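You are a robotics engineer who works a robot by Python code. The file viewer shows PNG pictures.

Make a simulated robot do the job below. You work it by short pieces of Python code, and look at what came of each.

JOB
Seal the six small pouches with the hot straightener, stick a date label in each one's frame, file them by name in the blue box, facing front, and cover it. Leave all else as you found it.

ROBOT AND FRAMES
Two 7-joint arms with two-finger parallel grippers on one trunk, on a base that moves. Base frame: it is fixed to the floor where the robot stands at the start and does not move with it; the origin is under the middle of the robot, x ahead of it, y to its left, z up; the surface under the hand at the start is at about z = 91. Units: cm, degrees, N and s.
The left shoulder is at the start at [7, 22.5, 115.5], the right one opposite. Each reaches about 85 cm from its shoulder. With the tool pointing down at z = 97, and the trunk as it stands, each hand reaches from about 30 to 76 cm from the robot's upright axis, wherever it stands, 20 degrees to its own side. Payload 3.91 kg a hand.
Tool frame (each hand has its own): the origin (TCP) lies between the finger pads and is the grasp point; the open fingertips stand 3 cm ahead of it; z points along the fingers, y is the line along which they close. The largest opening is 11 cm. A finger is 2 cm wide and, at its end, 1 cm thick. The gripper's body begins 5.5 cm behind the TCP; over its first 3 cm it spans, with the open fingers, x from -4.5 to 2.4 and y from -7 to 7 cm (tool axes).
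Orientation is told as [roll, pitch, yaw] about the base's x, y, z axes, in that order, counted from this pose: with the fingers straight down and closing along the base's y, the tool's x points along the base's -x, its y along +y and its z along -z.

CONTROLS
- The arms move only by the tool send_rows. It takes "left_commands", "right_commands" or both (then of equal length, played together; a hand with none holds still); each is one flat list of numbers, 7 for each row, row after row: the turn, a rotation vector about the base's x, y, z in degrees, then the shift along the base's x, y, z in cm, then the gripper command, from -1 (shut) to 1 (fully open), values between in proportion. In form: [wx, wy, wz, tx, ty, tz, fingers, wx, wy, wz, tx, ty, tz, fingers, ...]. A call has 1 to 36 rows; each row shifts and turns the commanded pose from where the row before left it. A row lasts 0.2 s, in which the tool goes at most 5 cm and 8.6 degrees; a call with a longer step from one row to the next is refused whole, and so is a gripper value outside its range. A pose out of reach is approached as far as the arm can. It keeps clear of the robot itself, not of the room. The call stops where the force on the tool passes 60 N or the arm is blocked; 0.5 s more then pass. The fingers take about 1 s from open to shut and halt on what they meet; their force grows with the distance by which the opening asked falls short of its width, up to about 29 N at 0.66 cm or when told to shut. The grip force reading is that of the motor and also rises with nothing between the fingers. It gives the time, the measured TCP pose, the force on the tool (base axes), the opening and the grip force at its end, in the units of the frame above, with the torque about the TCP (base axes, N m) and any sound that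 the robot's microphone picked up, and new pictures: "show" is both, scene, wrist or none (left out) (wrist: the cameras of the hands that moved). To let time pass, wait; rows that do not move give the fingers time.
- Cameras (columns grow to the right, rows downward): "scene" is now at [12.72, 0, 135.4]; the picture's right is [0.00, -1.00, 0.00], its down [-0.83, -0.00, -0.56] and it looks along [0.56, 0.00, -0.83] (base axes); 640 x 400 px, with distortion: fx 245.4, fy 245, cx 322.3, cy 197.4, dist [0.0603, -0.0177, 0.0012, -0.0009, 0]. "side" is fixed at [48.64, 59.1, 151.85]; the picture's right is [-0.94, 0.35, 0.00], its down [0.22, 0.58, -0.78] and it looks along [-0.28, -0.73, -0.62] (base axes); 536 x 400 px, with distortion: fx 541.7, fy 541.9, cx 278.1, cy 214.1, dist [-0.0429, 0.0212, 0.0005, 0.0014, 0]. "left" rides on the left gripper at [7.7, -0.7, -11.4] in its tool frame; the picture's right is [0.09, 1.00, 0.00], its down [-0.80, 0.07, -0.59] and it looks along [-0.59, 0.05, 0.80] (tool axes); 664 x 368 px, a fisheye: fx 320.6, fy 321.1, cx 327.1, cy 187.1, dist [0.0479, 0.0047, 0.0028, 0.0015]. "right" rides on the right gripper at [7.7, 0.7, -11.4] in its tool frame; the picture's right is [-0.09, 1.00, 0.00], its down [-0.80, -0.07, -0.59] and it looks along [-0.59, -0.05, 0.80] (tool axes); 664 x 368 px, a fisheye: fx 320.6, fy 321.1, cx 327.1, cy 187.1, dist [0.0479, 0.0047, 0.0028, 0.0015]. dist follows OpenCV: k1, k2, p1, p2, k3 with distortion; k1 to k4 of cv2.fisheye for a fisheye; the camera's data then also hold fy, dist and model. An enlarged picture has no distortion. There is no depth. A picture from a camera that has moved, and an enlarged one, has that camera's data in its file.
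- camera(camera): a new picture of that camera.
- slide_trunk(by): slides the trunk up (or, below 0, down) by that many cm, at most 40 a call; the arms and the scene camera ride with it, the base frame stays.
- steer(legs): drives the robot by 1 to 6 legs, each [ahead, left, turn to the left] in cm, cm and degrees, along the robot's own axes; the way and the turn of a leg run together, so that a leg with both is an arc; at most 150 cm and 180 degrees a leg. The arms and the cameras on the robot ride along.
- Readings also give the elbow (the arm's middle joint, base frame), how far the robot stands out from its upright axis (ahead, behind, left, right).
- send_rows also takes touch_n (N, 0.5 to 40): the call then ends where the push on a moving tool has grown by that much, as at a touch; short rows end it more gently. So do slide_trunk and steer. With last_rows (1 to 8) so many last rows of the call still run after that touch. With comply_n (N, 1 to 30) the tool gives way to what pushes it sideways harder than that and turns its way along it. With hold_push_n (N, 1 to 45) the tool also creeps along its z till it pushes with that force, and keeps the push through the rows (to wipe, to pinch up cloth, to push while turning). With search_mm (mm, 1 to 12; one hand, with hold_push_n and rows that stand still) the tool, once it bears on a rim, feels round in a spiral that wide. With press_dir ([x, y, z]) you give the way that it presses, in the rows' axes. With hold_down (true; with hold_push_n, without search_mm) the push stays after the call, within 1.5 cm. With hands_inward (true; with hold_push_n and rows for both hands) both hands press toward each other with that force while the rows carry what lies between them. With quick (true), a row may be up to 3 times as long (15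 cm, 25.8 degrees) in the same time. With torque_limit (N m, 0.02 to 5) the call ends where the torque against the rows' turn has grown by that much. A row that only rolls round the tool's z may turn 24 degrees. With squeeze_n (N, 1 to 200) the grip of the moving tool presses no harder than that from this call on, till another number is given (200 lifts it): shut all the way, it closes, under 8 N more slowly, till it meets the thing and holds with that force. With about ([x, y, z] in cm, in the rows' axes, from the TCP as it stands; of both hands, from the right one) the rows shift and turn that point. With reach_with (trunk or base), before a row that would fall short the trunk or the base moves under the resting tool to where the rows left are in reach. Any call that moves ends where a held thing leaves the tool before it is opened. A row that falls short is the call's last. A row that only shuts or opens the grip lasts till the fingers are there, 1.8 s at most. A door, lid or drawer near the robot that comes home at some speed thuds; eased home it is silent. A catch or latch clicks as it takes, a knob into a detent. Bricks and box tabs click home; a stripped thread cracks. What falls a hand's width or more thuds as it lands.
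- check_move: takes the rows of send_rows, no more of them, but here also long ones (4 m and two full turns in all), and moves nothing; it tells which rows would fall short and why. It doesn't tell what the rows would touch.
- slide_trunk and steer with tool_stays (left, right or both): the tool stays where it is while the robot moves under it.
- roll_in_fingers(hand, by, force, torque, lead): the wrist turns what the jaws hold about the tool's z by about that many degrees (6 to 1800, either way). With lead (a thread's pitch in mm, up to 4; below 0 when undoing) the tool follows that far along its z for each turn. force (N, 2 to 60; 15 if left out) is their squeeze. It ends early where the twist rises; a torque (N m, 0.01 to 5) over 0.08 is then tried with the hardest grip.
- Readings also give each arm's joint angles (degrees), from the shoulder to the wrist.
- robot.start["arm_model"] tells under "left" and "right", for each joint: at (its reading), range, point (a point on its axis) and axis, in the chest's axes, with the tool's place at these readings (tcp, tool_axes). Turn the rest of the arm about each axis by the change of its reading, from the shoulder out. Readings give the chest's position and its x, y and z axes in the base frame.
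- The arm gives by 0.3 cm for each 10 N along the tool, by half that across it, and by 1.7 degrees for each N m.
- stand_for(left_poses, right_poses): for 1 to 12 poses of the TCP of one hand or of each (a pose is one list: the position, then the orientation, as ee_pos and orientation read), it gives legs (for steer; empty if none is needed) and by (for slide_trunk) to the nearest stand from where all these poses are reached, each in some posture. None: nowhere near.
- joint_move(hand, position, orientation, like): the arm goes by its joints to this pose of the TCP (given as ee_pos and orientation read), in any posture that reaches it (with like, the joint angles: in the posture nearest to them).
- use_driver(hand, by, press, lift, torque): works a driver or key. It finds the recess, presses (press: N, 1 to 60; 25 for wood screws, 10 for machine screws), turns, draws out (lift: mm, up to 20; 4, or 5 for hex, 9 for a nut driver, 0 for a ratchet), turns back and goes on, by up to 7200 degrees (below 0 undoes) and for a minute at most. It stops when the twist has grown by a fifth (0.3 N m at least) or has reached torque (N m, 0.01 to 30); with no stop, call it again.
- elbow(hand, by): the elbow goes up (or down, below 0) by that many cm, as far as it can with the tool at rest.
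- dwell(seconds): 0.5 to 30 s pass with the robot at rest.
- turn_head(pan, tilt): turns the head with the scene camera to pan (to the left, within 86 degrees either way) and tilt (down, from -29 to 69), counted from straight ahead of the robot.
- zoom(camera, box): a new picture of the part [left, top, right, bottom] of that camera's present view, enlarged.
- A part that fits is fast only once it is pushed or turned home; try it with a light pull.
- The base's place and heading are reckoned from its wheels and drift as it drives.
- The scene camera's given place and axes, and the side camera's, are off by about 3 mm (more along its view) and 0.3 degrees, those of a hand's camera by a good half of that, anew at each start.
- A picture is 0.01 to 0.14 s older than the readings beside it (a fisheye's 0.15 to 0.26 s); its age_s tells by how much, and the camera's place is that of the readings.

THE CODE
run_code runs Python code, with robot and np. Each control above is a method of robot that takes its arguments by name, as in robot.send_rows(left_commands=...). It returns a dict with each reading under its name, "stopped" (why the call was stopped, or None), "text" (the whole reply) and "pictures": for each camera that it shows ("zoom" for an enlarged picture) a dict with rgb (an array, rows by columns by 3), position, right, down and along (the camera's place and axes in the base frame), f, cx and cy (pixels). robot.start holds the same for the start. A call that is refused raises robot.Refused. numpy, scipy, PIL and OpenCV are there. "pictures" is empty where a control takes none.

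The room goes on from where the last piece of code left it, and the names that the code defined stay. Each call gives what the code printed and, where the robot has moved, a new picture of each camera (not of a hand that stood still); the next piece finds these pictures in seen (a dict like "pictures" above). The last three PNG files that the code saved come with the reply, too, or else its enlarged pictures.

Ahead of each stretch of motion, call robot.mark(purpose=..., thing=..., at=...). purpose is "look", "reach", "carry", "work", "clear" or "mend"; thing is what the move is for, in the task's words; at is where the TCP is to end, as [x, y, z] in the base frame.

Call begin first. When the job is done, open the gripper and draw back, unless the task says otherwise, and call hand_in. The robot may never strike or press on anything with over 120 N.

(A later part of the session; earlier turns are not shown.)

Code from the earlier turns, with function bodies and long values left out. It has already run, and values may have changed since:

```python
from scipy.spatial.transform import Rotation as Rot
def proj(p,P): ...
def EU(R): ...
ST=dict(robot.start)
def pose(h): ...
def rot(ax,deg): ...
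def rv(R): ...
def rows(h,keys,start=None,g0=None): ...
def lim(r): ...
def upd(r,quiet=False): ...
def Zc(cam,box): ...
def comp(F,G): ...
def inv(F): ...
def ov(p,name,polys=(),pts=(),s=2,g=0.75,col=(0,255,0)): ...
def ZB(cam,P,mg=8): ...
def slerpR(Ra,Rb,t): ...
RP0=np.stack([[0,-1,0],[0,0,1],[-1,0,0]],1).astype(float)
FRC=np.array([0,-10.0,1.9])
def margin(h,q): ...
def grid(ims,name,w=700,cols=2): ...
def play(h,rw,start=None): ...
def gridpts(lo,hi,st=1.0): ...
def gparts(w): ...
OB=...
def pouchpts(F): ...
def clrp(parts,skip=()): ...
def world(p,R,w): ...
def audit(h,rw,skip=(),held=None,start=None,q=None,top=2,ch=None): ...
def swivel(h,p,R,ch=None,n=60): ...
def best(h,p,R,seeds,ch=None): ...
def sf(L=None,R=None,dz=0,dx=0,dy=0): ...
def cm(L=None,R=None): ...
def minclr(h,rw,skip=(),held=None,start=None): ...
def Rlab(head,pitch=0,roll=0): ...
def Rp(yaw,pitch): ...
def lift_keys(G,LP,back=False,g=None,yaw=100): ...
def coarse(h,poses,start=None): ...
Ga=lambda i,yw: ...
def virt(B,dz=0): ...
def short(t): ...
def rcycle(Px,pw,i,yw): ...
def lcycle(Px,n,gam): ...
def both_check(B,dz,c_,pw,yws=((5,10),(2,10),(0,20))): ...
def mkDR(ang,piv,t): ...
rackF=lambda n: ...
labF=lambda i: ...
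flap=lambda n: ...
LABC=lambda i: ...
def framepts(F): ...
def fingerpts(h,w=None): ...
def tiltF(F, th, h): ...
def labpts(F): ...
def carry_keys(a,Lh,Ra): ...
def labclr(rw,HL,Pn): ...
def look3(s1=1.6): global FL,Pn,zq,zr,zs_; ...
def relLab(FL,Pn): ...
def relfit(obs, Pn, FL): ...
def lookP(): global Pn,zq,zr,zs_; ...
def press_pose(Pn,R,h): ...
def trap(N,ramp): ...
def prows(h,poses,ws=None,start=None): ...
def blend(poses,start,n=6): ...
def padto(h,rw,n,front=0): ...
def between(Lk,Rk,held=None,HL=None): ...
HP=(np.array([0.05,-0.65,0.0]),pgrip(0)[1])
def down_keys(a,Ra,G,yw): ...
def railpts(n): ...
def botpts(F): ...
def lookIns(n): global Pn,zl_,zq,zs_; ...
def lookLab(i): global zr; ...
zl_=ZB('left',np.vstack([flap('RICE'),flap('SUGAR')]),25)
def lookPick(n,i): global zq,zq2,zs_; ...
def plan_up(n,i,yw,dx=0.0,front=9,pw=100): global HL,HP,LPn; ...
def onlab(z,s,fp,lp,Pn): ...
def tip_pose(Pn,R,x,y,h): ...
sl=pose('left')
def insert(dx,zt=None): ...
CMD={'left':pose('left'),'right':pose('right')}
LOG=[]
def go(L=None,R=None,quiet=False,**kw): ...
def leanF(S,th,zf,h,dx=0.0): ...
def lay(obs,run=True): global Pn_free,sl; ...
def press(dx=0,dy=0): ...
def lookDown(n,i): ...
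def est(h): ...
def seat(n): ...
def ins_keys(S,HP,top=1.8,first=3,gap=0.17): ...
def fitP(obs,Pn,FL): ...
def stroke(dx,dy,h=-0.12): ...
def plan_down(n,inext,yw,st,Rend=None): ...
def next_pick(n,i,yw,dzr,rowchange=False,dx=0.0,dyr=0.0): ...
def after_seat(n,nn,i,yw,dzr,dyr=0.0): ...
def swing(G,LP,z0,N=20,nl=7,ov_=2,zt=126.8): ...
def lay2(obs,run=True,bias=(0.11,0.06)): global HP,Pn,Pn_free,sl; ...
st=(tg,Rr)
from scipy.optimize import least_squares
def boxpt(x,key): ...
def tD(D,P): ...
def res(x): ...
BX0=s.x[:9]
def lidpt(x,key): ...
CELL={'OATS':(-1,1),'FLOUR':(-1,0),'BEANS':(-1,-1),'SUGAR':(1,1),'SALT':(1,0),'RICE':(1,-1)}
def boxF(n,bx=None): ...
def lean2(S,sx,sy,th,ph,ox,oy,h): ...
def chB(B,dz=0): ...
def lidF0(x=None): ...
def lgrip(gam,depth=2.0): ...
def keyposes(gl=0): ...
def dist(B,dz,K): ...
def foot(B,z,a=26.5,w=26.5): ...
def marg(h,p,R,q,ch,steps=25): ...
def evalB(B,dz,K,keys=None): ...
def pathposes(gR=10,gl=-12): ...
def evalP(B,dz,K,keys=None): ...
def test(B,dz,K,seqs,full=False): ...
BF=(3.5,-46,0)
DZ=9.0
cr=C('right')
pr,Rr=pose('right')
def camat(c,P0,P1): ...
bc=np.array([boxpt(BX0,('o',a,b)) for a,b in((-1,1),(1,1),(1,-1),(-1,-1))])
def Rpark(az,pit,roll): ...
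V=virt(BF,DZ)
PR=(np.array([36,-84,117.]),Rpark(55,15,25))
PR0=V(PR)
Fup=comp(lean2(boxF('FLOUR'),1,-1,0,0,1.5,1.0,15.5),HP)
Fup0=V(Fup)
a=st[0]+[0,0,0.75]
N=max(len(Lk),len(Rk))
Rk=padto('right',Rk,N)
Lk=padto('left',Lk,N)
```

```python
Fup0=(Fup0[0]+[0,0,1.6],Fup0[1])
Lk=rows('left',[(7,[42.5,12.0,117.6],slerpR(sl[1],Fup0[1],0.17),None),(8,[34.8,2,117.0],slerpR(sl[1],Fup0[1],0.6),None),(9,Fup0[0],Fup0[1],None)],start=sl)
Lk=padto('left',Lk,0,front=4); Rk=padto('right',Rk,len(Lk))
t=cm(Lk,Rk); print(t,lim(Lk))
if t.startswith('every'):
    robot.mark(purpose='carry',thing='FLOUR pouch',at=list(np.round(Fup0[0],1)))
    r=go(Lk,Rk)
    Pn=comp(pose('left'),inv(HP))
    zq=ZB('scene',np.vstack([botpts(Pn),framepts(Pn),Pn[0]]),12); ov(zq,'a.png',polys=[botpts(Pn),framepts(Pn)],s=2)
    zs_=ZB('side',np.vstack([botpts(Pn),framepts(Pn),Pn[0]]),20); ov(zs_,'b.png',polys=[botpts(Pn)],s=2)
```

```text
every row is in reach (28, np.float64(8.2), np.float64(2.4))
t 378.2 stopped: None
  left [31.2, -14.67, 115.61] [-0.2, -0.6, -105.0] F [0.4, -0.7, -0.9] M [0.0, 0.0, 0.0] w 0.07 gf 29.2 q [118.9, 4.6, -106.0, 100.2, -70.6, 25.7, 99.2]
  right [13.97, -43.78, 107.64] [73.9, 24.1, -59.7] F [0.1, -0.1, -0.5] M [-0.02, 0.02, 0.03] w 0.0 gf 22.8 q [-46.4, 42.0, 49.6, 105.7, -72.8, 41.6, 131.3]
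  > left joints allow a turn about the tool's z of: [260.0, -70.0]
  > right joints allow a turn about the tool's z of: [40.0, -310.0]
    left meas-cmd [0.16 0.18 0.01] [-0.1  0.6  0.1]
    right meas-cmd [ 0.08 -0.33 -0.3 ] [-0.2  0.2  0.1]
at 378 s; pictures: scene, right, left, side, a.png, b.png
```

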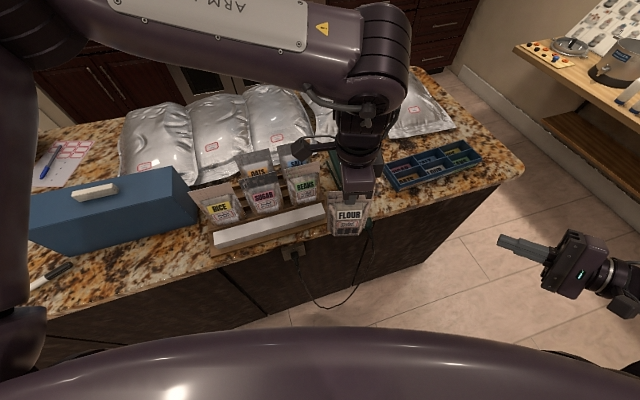

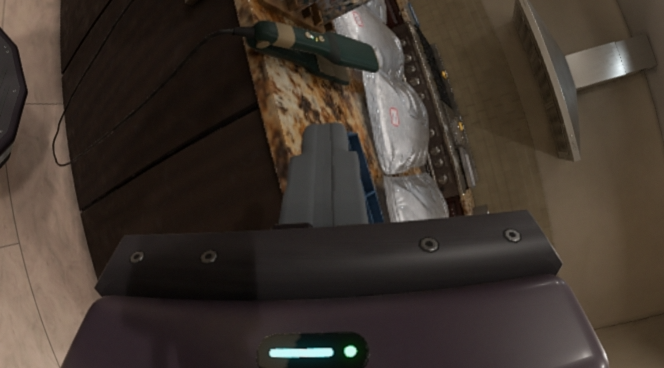

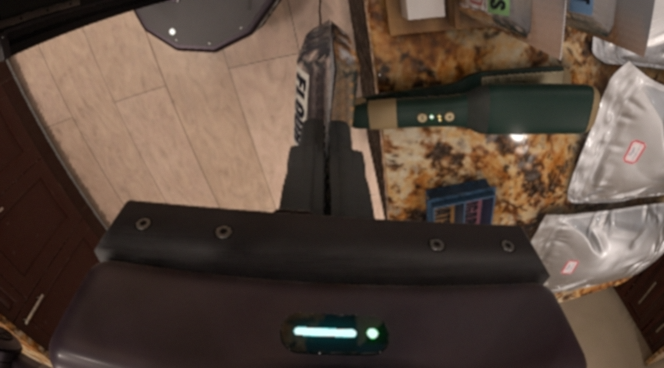

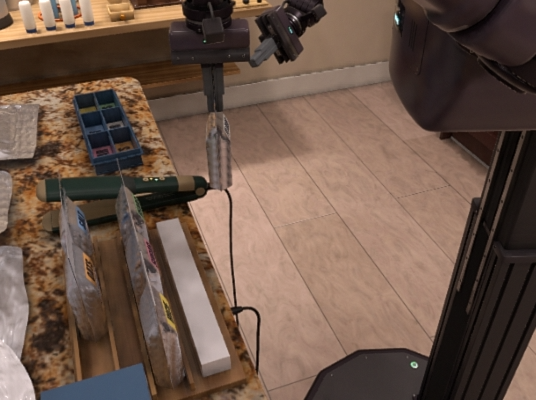

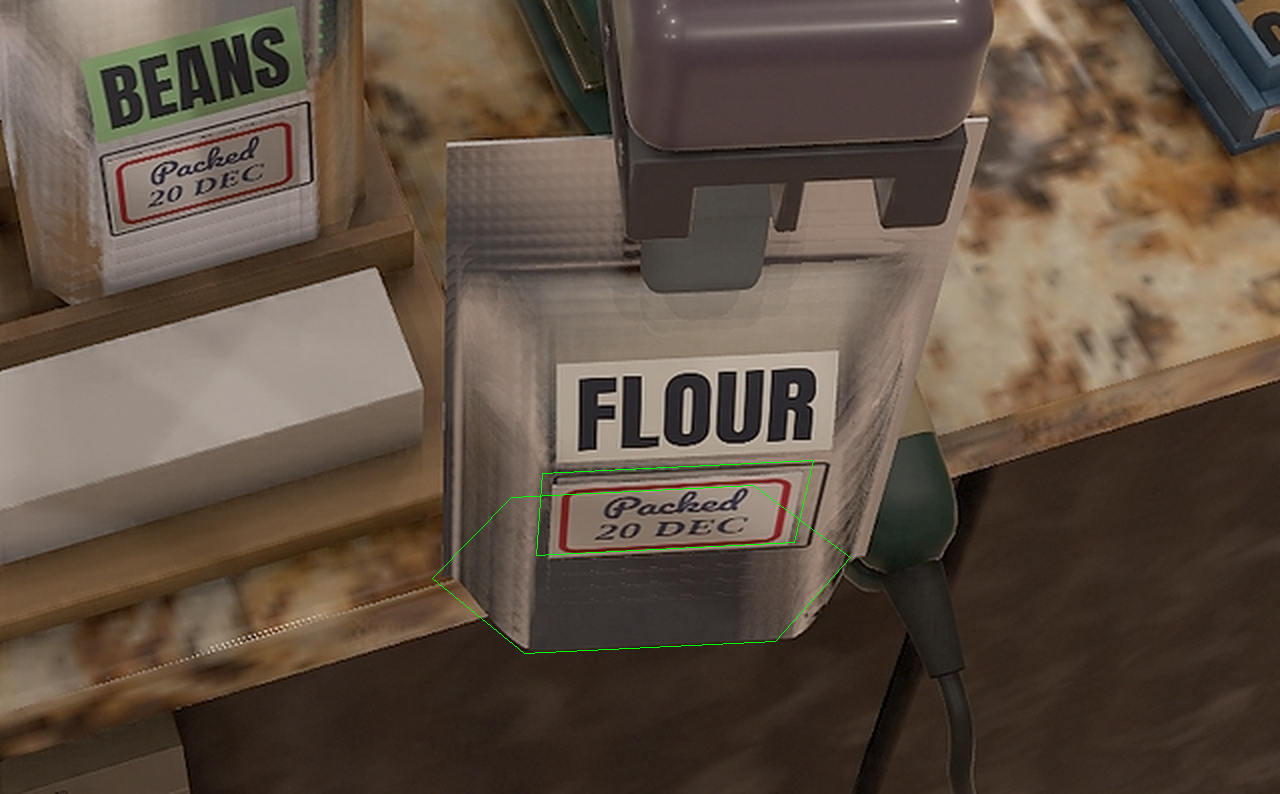

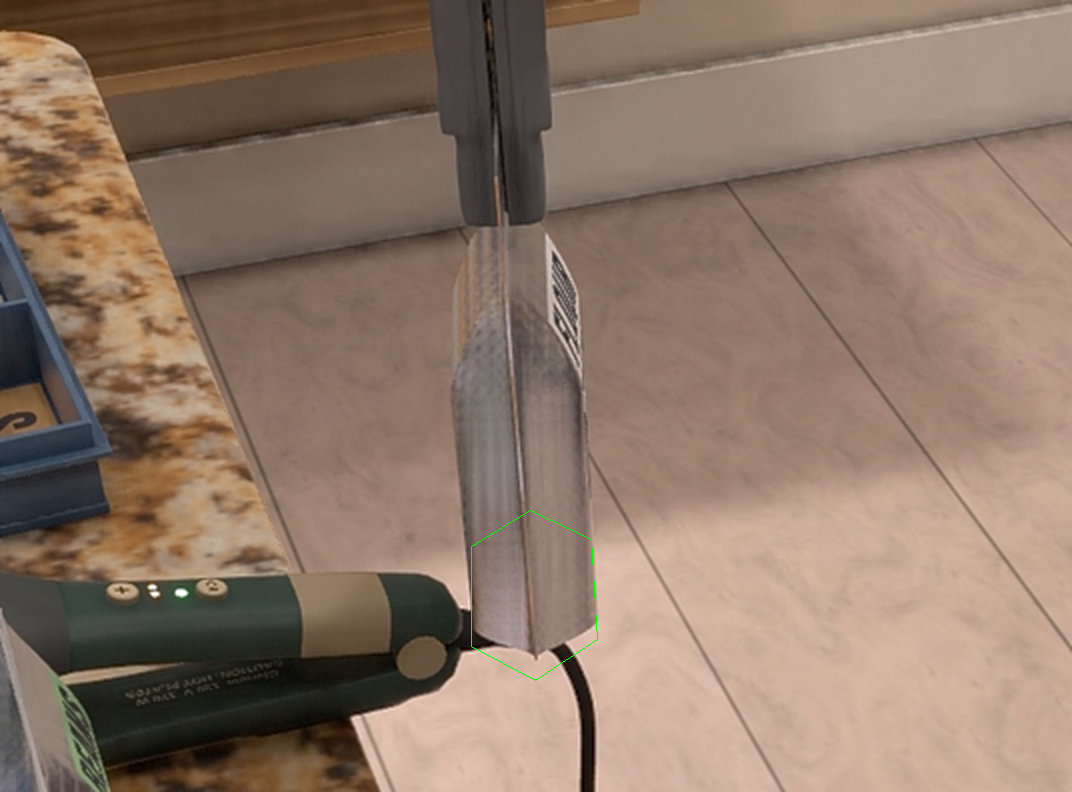

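```python
zbox2s=ZB('side',np.vstack([bc,bc-[0,0,4]]),8); zbox2=ZB('scene',np.vstack([bc,bc-[0,0,4]]),6)
zrack2=ZB('scene',[[45,18,108],[45,-14,108],[56,-14,108],[56,18,108],[38,19,91],[38,-15,91]],6)
robot.mark(purpose='carry',thing='FLOUR pouch',at=list(np.round(Fup[0]+[0,0,1.6],1)))
r=upd(robot.slide_trunk(by=DZ))
bx,by,th=ST['robot x, y, heading']; dth=BF[2]-th
d=rot('z',-(th+dth/2))@np.array([BF[0]-bx,BF[1]-by,0])/np.sinc(np.radians(dth/2)/np.pi); print(d,dth)
if r['stopped'] is None:
    r=upd(robot.steer(legs=[[float(d[0]),float(d[1]),float(dth)]]))
print(ST['robot x, y, heading'],ST['chest position'])
for h in CMD: CMD[h]=pose(h)
ov(zbox2s,'a.png',s=2)
```

```text
t 379.9 stopped: None
  left [31.13, -14.65, 124.43] [-0.2, -0.5, -105.0] F [-0.1, -1.1, -1.2] M [0.02, -0.02, 0.03] w 0.07 gf 28.8 q [119.4, 4.5, -106.4, 100.4, -70.1, 26.2, 99.5]
  right [13.89, -43.78, 116.84] [74.0, 24.2, -59.7] F [0.2, 0.7, -0.7] M [0.0, 0.0, 0.02] w 0.0 gf 22.6 q [-47.0, 42.3, 49.9, 105.9, -72.3, 42.1, 131.7]
[ 16.3  -46.98   0.  ] 18.2
t 383.8 stopped: None
  left [43.83, -51.28, 124.34] [-0.2, -0.3, -86.5] F [0.5, 0.9, -1.4] M [0.0, 0.0, 0.0] w 0.07 gf 28.8 q [119.5, 4.4, -106.5, 100.2, -70.3, 26.4, 99.3]
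  right [36.47, -84.05, 116.61] [74.0, 24.1, -41.1] F [0.5, 0.1, -0.6] M [0.0, -0.01, 0.03] w 0.0 gf 22.7 q [-47.0, 42.3, 50.0, 106.0, -72.3, 42.1, 131.7]
[3.26, -46.05, 0.5] [3.83, -46.52, 143.45]
at 384 s; pictures: scene, right, left, side, a.png
```

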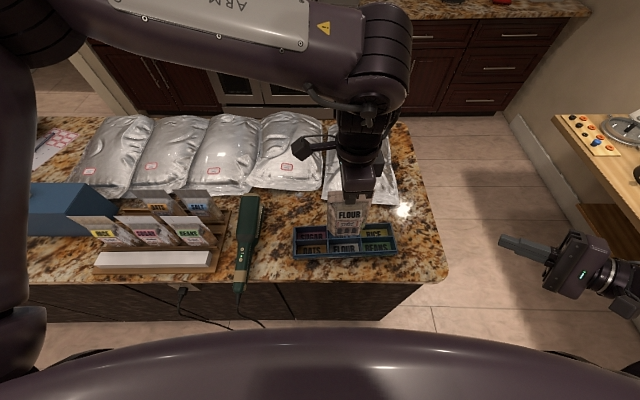

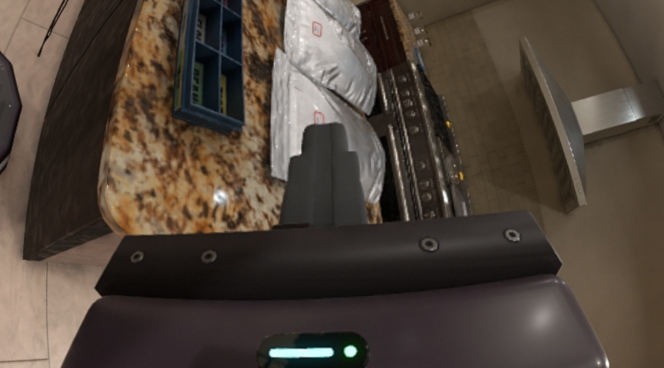

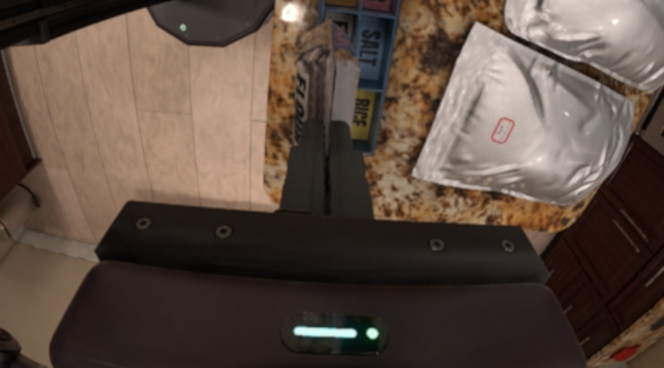

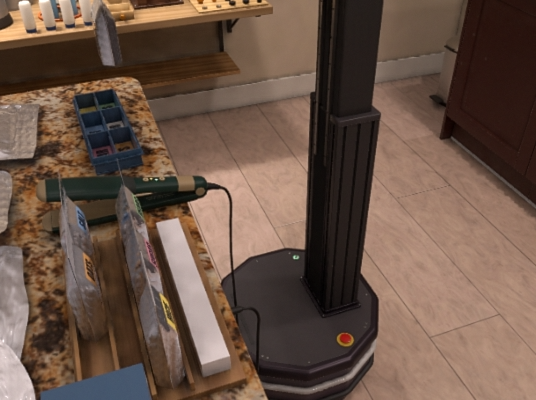

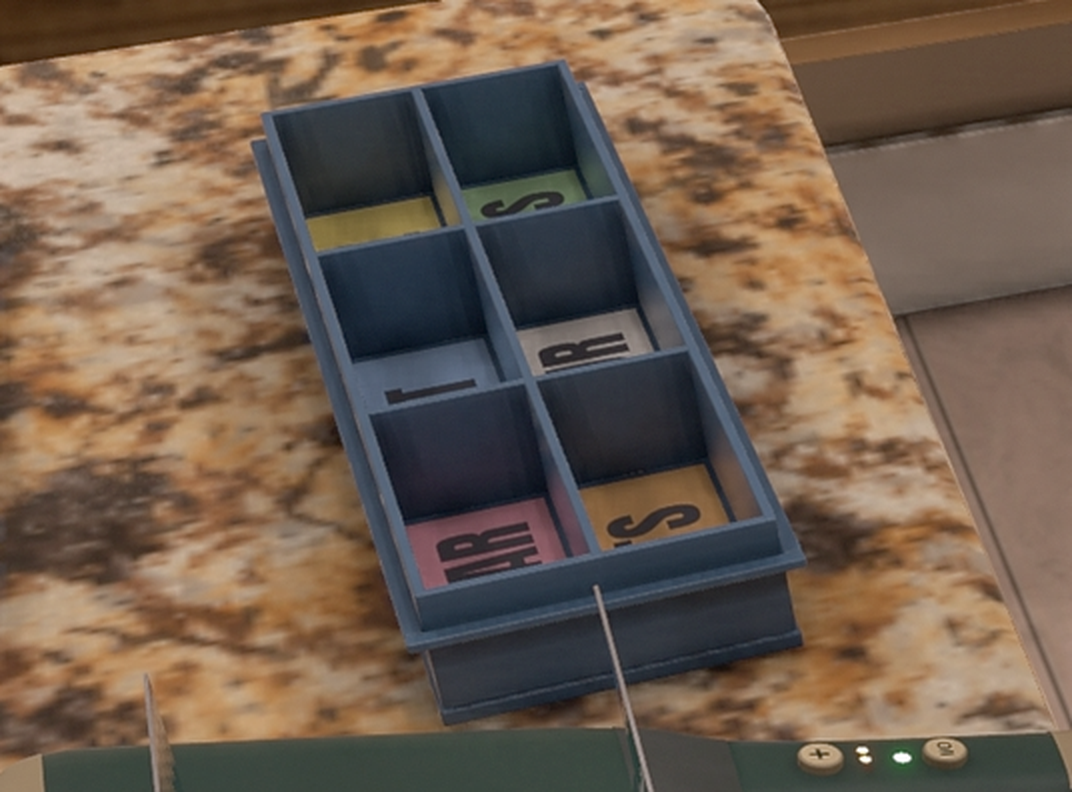

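```python
def boxlines(x,D=None):
    cx,cy,yw,zr_,L,W,t,fo,zf=x; R=rot('z',yw); c=np.array([cx,cy,0]); out=[]
    rect=lambda a,b,z:np.array([[-a,b,z],[a,b,z],[a,-b,z],[-a,-b,z],[-a,b,z]])
    out=[rect(W/2,L/2,zr_),rect(W/2+fo,L/2+fo,zf),np.array([[0,L/2,zr_],[0,-L/2,zr_]])]+[np.array([[-W/2,s*(L-t)/6,zr_],[W/2,s*(L-t)/6,zr_]]) for s in(1,-1)]
    out=[c+X@R.T for X in out]
    return out if D is None else [D[0]+X@D[1].T for X in out]
allb=np.vstack([bc,bc-[0,0,4]])
zA=ZB('scene',allb,8); ov(zA,'a.png',polys=boxlines(BX0),s=2,g=0.6)
zR=Zc('right',[150,0,290,140]); ov(zR,'b.png',polys=boxlines(BX0),s=1.5,g=0.55)
zL=Zc('left',[280,0,430,160]); ov(zL,'c.png',polys=boxlines(BX0),s=1.5,g=0.55)
print(zA['rgb'].shape,zR['rgb'].shape,zL['rgb'].shape,ST['chest axes'])
```

```text
(397, 640, 3) (664, 664, 3) (664, 664, 3) [[1.0, 0.0069, -0.0031], [-0.0069, 1.0, 0.0033], [0.0031, -0.0033, 1.0]]
at 384 s; pictures: a.png, b.png, c.png
```

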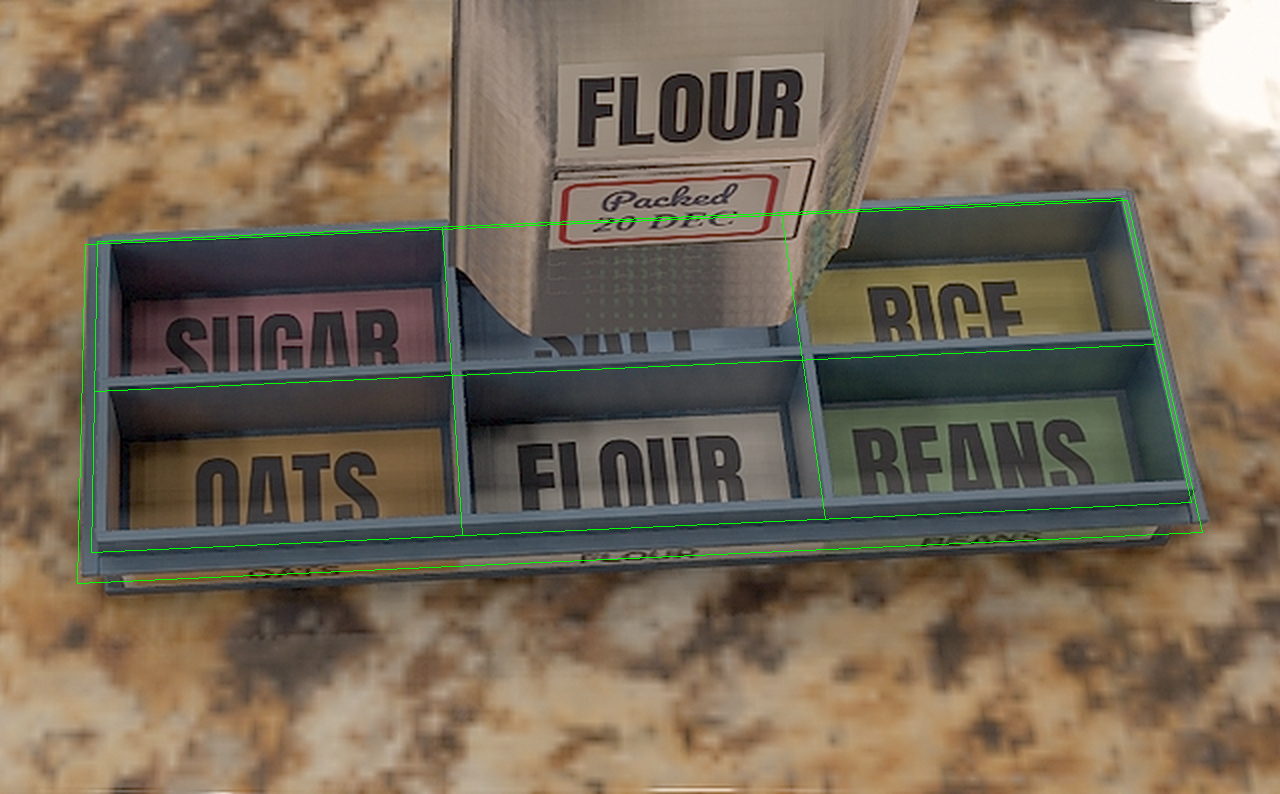

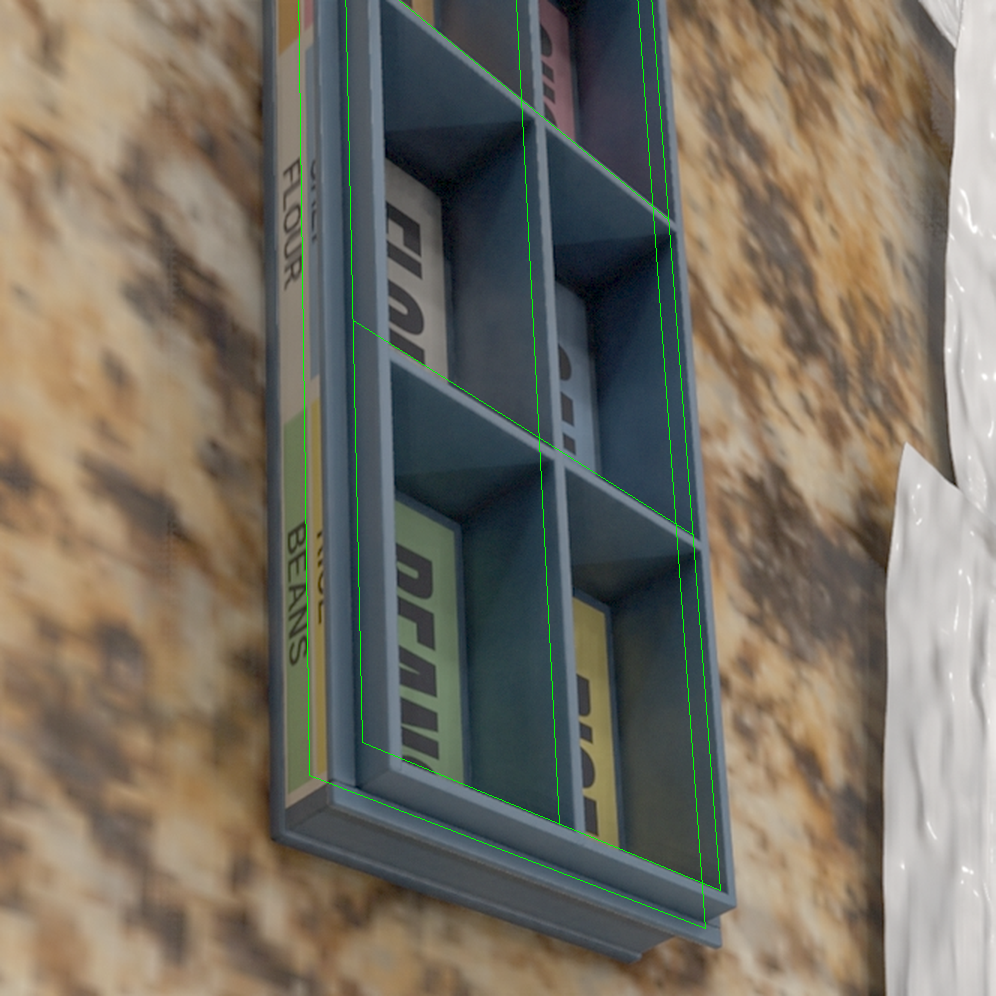

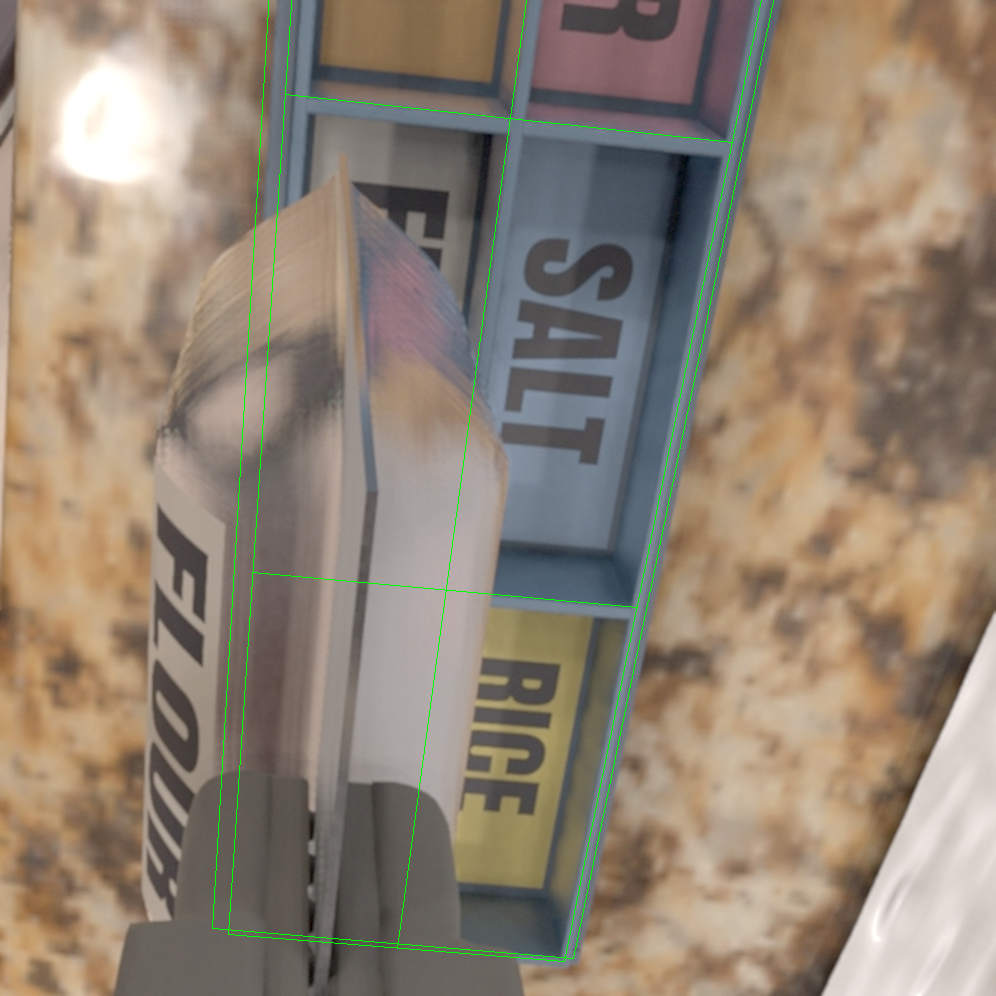

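```python
def boxpt(x,key):
    cx,cy,yw,zr_,L,W,t,fo,zf=x; kind,a,b=key
    P={'o':[a*W/2,b*L/2,zr_],'i':[a*(W/2-t),b*(L/2-t),zr_],'d':[0,b*(L-t)/6,zr_],'j':[a*(W/2-t),b*(L-t)/6,zr_],'f':[a*(W/2+fo),b*(L/2+fo),zf],'b':[a*W/2,b*L/2,91]}[kind]
    return np.array([cx,cy,0])+rot('z',yw)@np.array(P,float)
o1={('o',-1,1):(96,542),('o',1,1):(100,237),('o',1,-1):(1130,191),('o',-1,-1):(1200,492),('i',-1,1):(107,531),('i',1,1):(110,244),('i',1,-1):(1122,198),('i',-1,-1):(1186,481),('d',0,1):(457,368),('d',0,-1):(808,352),('j',-1,1):(466,514),('j',-1,-1):(824,497),('f',-1,1):(82,576),('f',-1,-1):(1208,522)}
o2={('o',-1,-1):(392,766),('o',1,-1):(736,903),('i',-1,-1):(400,757),('i',1,-1):(727,893),('d',0,1):(537,119),('d',0,-1):(560,457),('f',-1,-1):(329,786),('f',1,-1):(722,932)}
o3={('d',0,1):(517,128),('j',1,1):(725,148),('j',-1,1):(307,105),('j',1,-1):(632,614),('o',1,-1):(572,966)}
o4={('o',-1,1):(776,520),('o',1,1):(417,598),('o',1,-1):(262,114),('o',-1,-1):(565,60),('d',0,1):(531,380),('d',0,-1):(468,226),('f',-1,1):(805,561),('f',1,1):(407,646),('f',1,-1):(251,141),('b',-1,1):(803,643),('b',1,1):(445,724)}
def res(x):
    b=x[:9]; e=[]
    for p,o,s_,off in((zA,o1,2,np.zeros(3)),(zR,o2,1.5,x[9:12]),(zL,o3,1.5,x[12:15]),(zbox2s,o4,2,x[15:18])):
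        bb=b.copy()
        if p is zbox2s: bb[2]+=x[18]
        e+=[(proj(p,boxpt(bb,k)+off)[0]*s_-v)/(1.5 if s_==1.5 else 1) for k,v in o.items()]
    return np.r_[np.ravel(e),x[9:15]*10,x[15:17]*1,x[17]*10]
s=least_squares(res,[*BX0,*np.zeros(10)]); print(s.x[:9],s.x[9:12],s.x[12:15],s.x[15:]); print(np.round(s.fun)); BX=s.x[:9].copy(); offR=s.x[9:12].copy(); offL=s.x[12:15].copy(); offS=s.x[15:19].copy()
Pn=comp(pose('left'),inv(HP))
def pch(F,X): return F[0]+np.array(X,float)@F[1].T
pts=np.vstack([botpts(Pn),framepts(Pn),pch(Pn,[[-4.58,0,0],[4.58,0,0]])])
edge=lambda F:pch(F,[[-4.58,-16.25,0],[-4.58,0,0],[4.58,0,0],[4.58,-16.25,0]])
zq=ZB('scene',pts,8); ov(zq,'a.png',polys=[botpts(Pn),framepts(Pn),edge(Pn)],s=2)
ov(zL,'b.png',polys=[botpts(Pn),edge(Pn)]+boxlines(BX)+fingerpts('left'),s=1.5,g=0.55)
zs_=ZB('side',pts,10); ov(zs_,'c.png',polys=[botpts(Pn),edge(Pn)],s=2)
```

```text
[ 47.46 -52.25   3.32  94.87  30.06   9.31   0.28   0.47  93.81] [ 0.25  0.15 -0.01] [-0.09  0.   -0.05] [-0.18  0.06  0.05 -0.09]
[-1.  1.  1. -2. -2. -1. -2. -1. -1.  1.  1. -0. -1.  1. -1.  1. -0. -1. -0. -1.  0.  2.  5.  2. -0. -2.  0. -1. -2. -3. -0.  0.  0. -2. -1. -2.  1. -2. -2.
 -2.  4.  5. -1.  6.  1. -1. -0.  0.  1. -0. -1. -0. -1.  1.  1.  0. -2.  0. -1. -0.  1. -0. -1.  1.  1. -0.  0. -2.  1.  0.  0.  1. -3.  1.  2. -1.  3.  1.
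 -0. -1.  0. -0. -0.  0.  1.]
at 384 s; pictures: a.png, b.png, c.png
```

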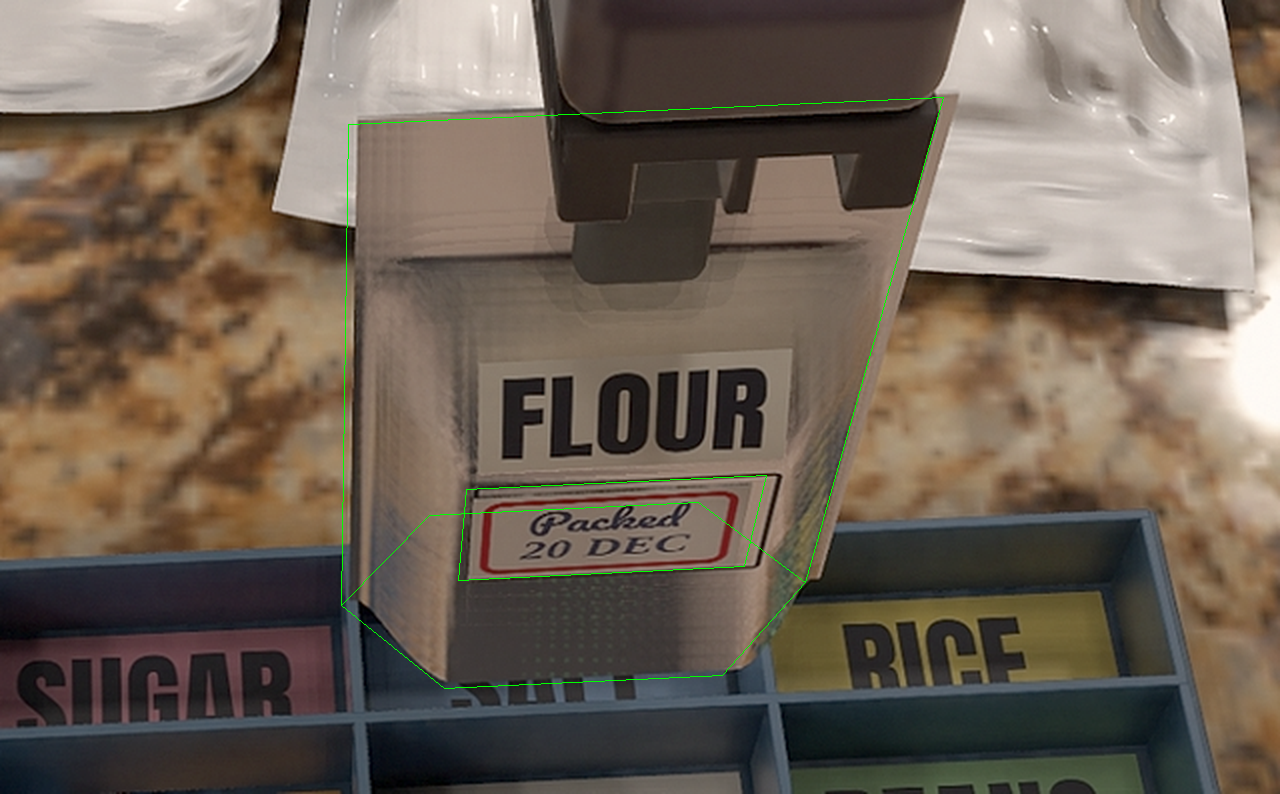

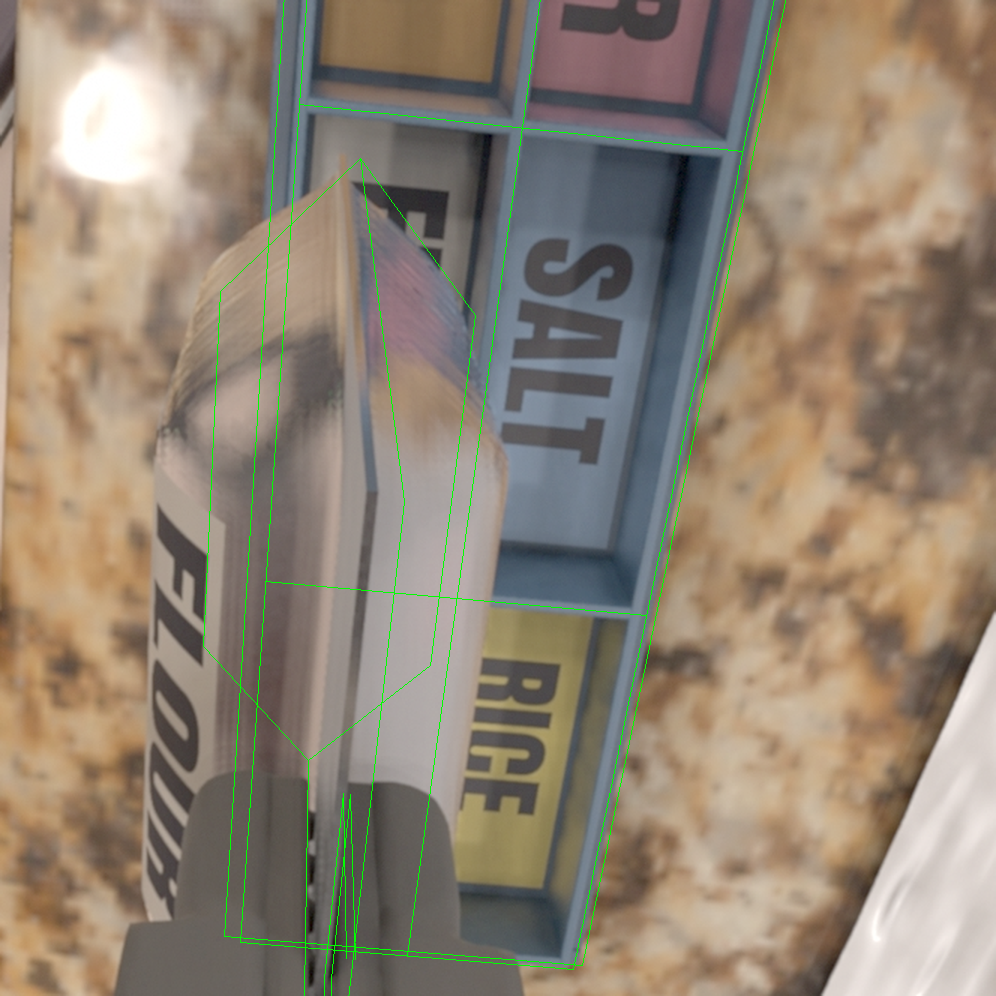

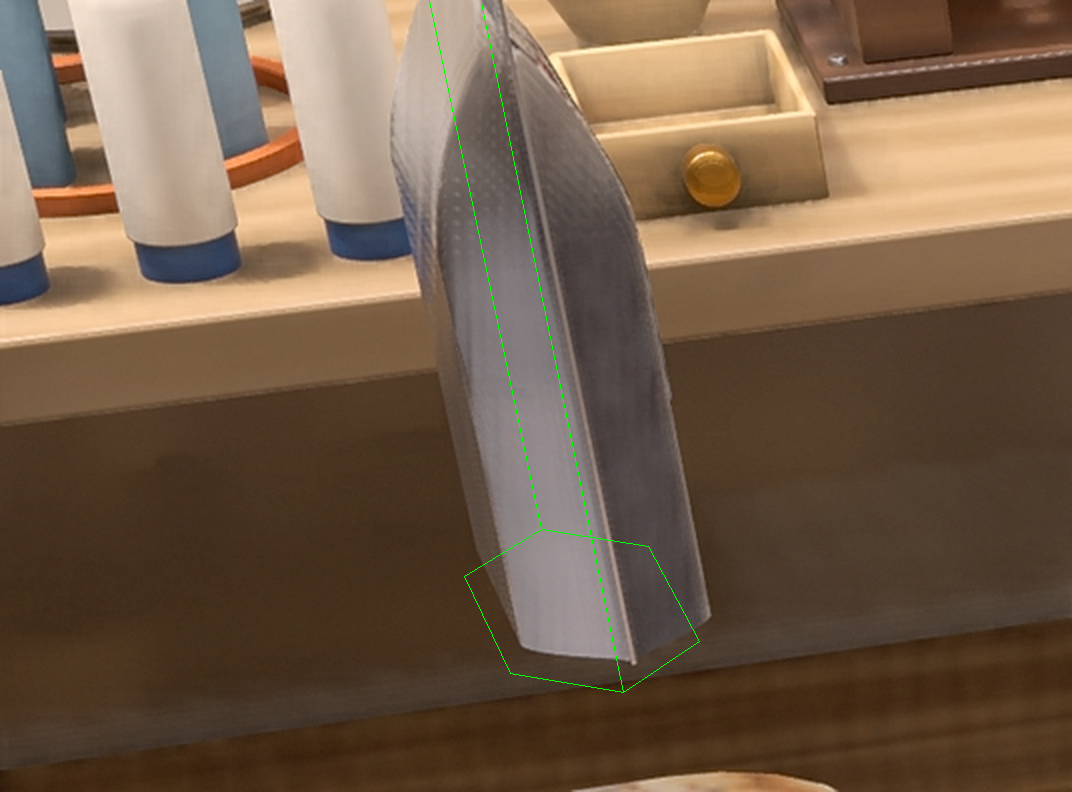

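```python
PW,PH=4.58,16.25
def ppt(k,w=None,h=None):
    w=PW if w is None else w; h=PH if h is None else h
    return {'TL':[-w,0,0],'TR':[w,0,0],'BL':[-w,-h,0],'BR':[w,-h,0],'f0':FRC+[-2.6,1.7,0],'f1':FRC+[2.6,1.7,0],'f2':FRC+[2.6,-1.7,0],'f3':FRC+[-2.6,-1.7,0]}[k]
def dF(F,x): return comp(F,(np.array(x[:3]),Rot.from_rotvec(np.radians(x[3:6])).as_matrix()))
def fitPouch(obs,F0,shape=False,wr=(1.5,1.5,0.6)):
    def res(x):
        F=dF(F0,x); e=[]
        for p,s_,o,off in obs:
            for k,v in o.items():
                X=pch(F,ppt(k,*((x[6],x[7]) if shape else (None,None))))+off; d=np.linalg.norm(X-p['position'])
                e.append((proj(p,X)[0]-np.array(v)/s_)*d/p['f']/0.04)
        return np.r_[np.ravel(e),x[:3]/0.5,x[3:6]*np.array(wr)]
    s=least_squares(res,[0,0,0,0,0,0]+([PW,PH] if shape else [])); print('fit',s.x,'res',np.round(s.fun[:-6]*0.04,2)); return dF(F0,s.x)
obs=[(zq,2,{'TL':(358,118),'TR':(958,95),'BL':(353,601),'BR':(821,578),'f0':(474,491),'f1':(781,474),'f2':(760,566)},np.zeros(3)),(zL,1.5,{'BL':(344,155),'TL':(371,491)},offL),(zs_,2,{'BL':(634,663)},offS[:3])]
F=fitPouch(obs,Pn,True); F=fitPouch(obs,Pn,False); print(pch(F,[0,-PH,0]),pch(Pn,[0,-PH,0]))
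print([ (h,np.round(e,2).tolist()) for h,e in LOG if h=='left'][-25:])
```

```text
fit [ 0.11  0.23  0.12 -0.16  0.06  0.16  4.67 15.98] res [-0.11  0.06  0.04 -0.03 -0.15  0.01  0.03 -0.02  0.02 -0.02 -0.06  0.01 -0.09  0.02 -0.02  0.17  0.01  0.12  0.02  0.03]
fit [ 0.03  0.46  0.25  0.19 -0.32  0.36] res [-0.09  0.02 -0.07 -0.03 -0.08  0.03 -0.09  0.06 -0.02 -0.06 -0.08 -0.01 -0.11 -0.02 -0.02  0.26 -0.09  0.19  0.02  0.06]
[ 43.6  -51.47 108.73] [ 43.78 -51.32 108.27]
[('left', [0.02, -0.11, 0.17]), ('left', [-0.06, -0.03, -0.09]), ('left', [-0.08, -0.07, 0.19]), ('left', [0.03, -0.24, 0.18]), ('left', [0.02, -0.04, -0.29]), ('left', [-0.08, -0.07, -0.33]), ('left', [0.04, 0.05, -0.06]), ('left', [0.12, -0.15, -0.05]), ('left', [0.22, -0.17, 0.07]), ('left', [0.26, -0.16, -0.13]), ('left', [0.28, -0.13, -0.19]), ('left', [-0.05, -0.07, -0.12]), ('left', [0.11, -0.04, 0.06]), ('left', [0.03, 0.15, -0.14]), ('left', [0.16, 0.18, 0.01])]
at 384 s; pictures: none, as the robot has not moved
```

```python
PW,PH=4.6,16.0
F=fitPouch(obs,Pn,False); HP=comp(inv(F),pose('left')); print(HP[0],EU(HP[1]))
def cellF(n,bx=None):
    """frame at the middle of the compartment at rim height, axes as the pouch's"""
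    x=BX if bx is None else bx; a,b=CELL[n]; R=rot('z',x[2])
    return np.array([x[0],x[1],x[3]])+R@np.array([a*(x[5]-x[6])/4,b*(x[4]-x[6])/3,0]),R@RP0
LEAN={'FLOUR':(-1,-1),'SALT':(-1,-1),'OATS':(-1,-1),'SUGAR':(-1,-1),'RICE':(1,1),'BEANS':(1,1)}
def insF(n,th,ph,ox,oy,lev):
    sx,sy=LEAN[n]; R=rot([0,0,1],-sy*ph)@rot([1,0,0],sx*th)
    return comp(cellF(n),(np.array([sy*oy,lev,sx*ox])+R@[0,PH,0],R))
HOV=(12,5,-0.35,-0.35,1.5)
def botpts(F): return pch(F,[[-2.7,-PH,1.9],[2.7,-PH,1.9],[PW,-PH,0],[2.7,-PH,-1.9],[-2.7,-PH,-1.9],[-PW,-PH,0],[-2.7,-PH,1.9]])
edge=lambda F:pch(F,[[-PW,-PH,0],[-PW,0,0],[PW,0,0],[PW,-PH,0]])
def cellpts(n): return pch(cellF(n),[[-4.84,0,2.13],[4.84,0,2.13],[4.84,0,-2.13],[-4.84,0,-2.13],[-4.84,0,2.13]])
def lookBox(n,draw=True):
    global zl_,zq,zs_,Pn
    Pn=comp(pose('left'),inv(HP)); cp=cellpts(n); pl=[botpts(Pn),cp] if draw else []
    zl_=ZB('left',np.vstack([cp[[0,3]],botpts(Pn)[[0,4,5]],edge(Pn)[:2]]),24); ov(zl_,'a.png',polys=pl,s=1.5,g=0.55)
    zq=ZB('scene',np.vstack([cp,framepts(Pn)]),10); ov(zq,'b.png',polys=pl,s=2,g=0.6)
    zs_=ZB('side',np.vstack([cp,framepts(Pn)]),22); ov(zs_,'c.png',polys=[X+offS[:3] for X in pl],s=2,g=0.6)
    X=comp(inv(cellF(n)),Pn); print('foot in cell frame',X[0]+X[1]@[0,-PH,0],rv(X[1]))
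OB['box']=([41.7,-67.9,91],[53.3,-36.6,94.9])
G=comp(insF('FLOUR',*HOV),HP); p0,R_0=pose('left')
Lk=rows('left',[(8,G[0],G[1],None)]); t=cm(Lk); print(t,lim(Lk),G[0])
if t.startswith('every'):
    robot.mark(purpose='carry',thing='FLOUR pouch',at=list(np.round(comp(insF('FLOUR',0,0,0,0,-3.55),HP)[0],1)))
    r=go(Lk); lookBox('FLOUR')
```

```text
fit [ 0.08  0.25  0.13 -0.14  0.02  0.2 ] res [-0.07  0.06 -0.06 -0.02 -0.09  0.01 -0.07 -0.   -0.   -0.02 -0.08  0.01 -0.11  0.02 -0.03  0.24 -0.    0.17  0.02  0.01]
[-0.08 -0.43 -0.13] [-89.86  -0.02  -0.03]
every row is in reach (8, np.float64(2.0), np.float64(2.2)) [ 48.16 -51.15 111.51]
t 385.7 stopped: None
  left [47.84, -51.03, 111.41] [-11.5, -5.1, -86.5] F [-0.5, -0.3, -0.6] M [0.02, -0.02, 0.0] w 0.07 gf 28.7 q [101.9, 1.8, -118.0, 82.5, -59.5, 27.1, 85.4]
  right [36.57, -84.04, 116.67] [73.9, 24.1, -41.3] F [0.2, -0.3, -0.3] M [0.01, 0.03, 0.0] w 0.0 gf 22.5 q [-47.1, 42.2, 50.0, 106.0, -72.3, 42.1, 131.6]
  > left joints allow a turn about the tool's z of: [280.0, -100.0]
    left meas-cmd [-0.32  0.12 -0.1 ] [-0.1 -0.4  0.2]
foot in cell frame [0.26 1.39 0.56] [-11.62  -0.32   5.13]
at 386 s; pictures: scene, left, side, a.png, b.png, c.png
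```

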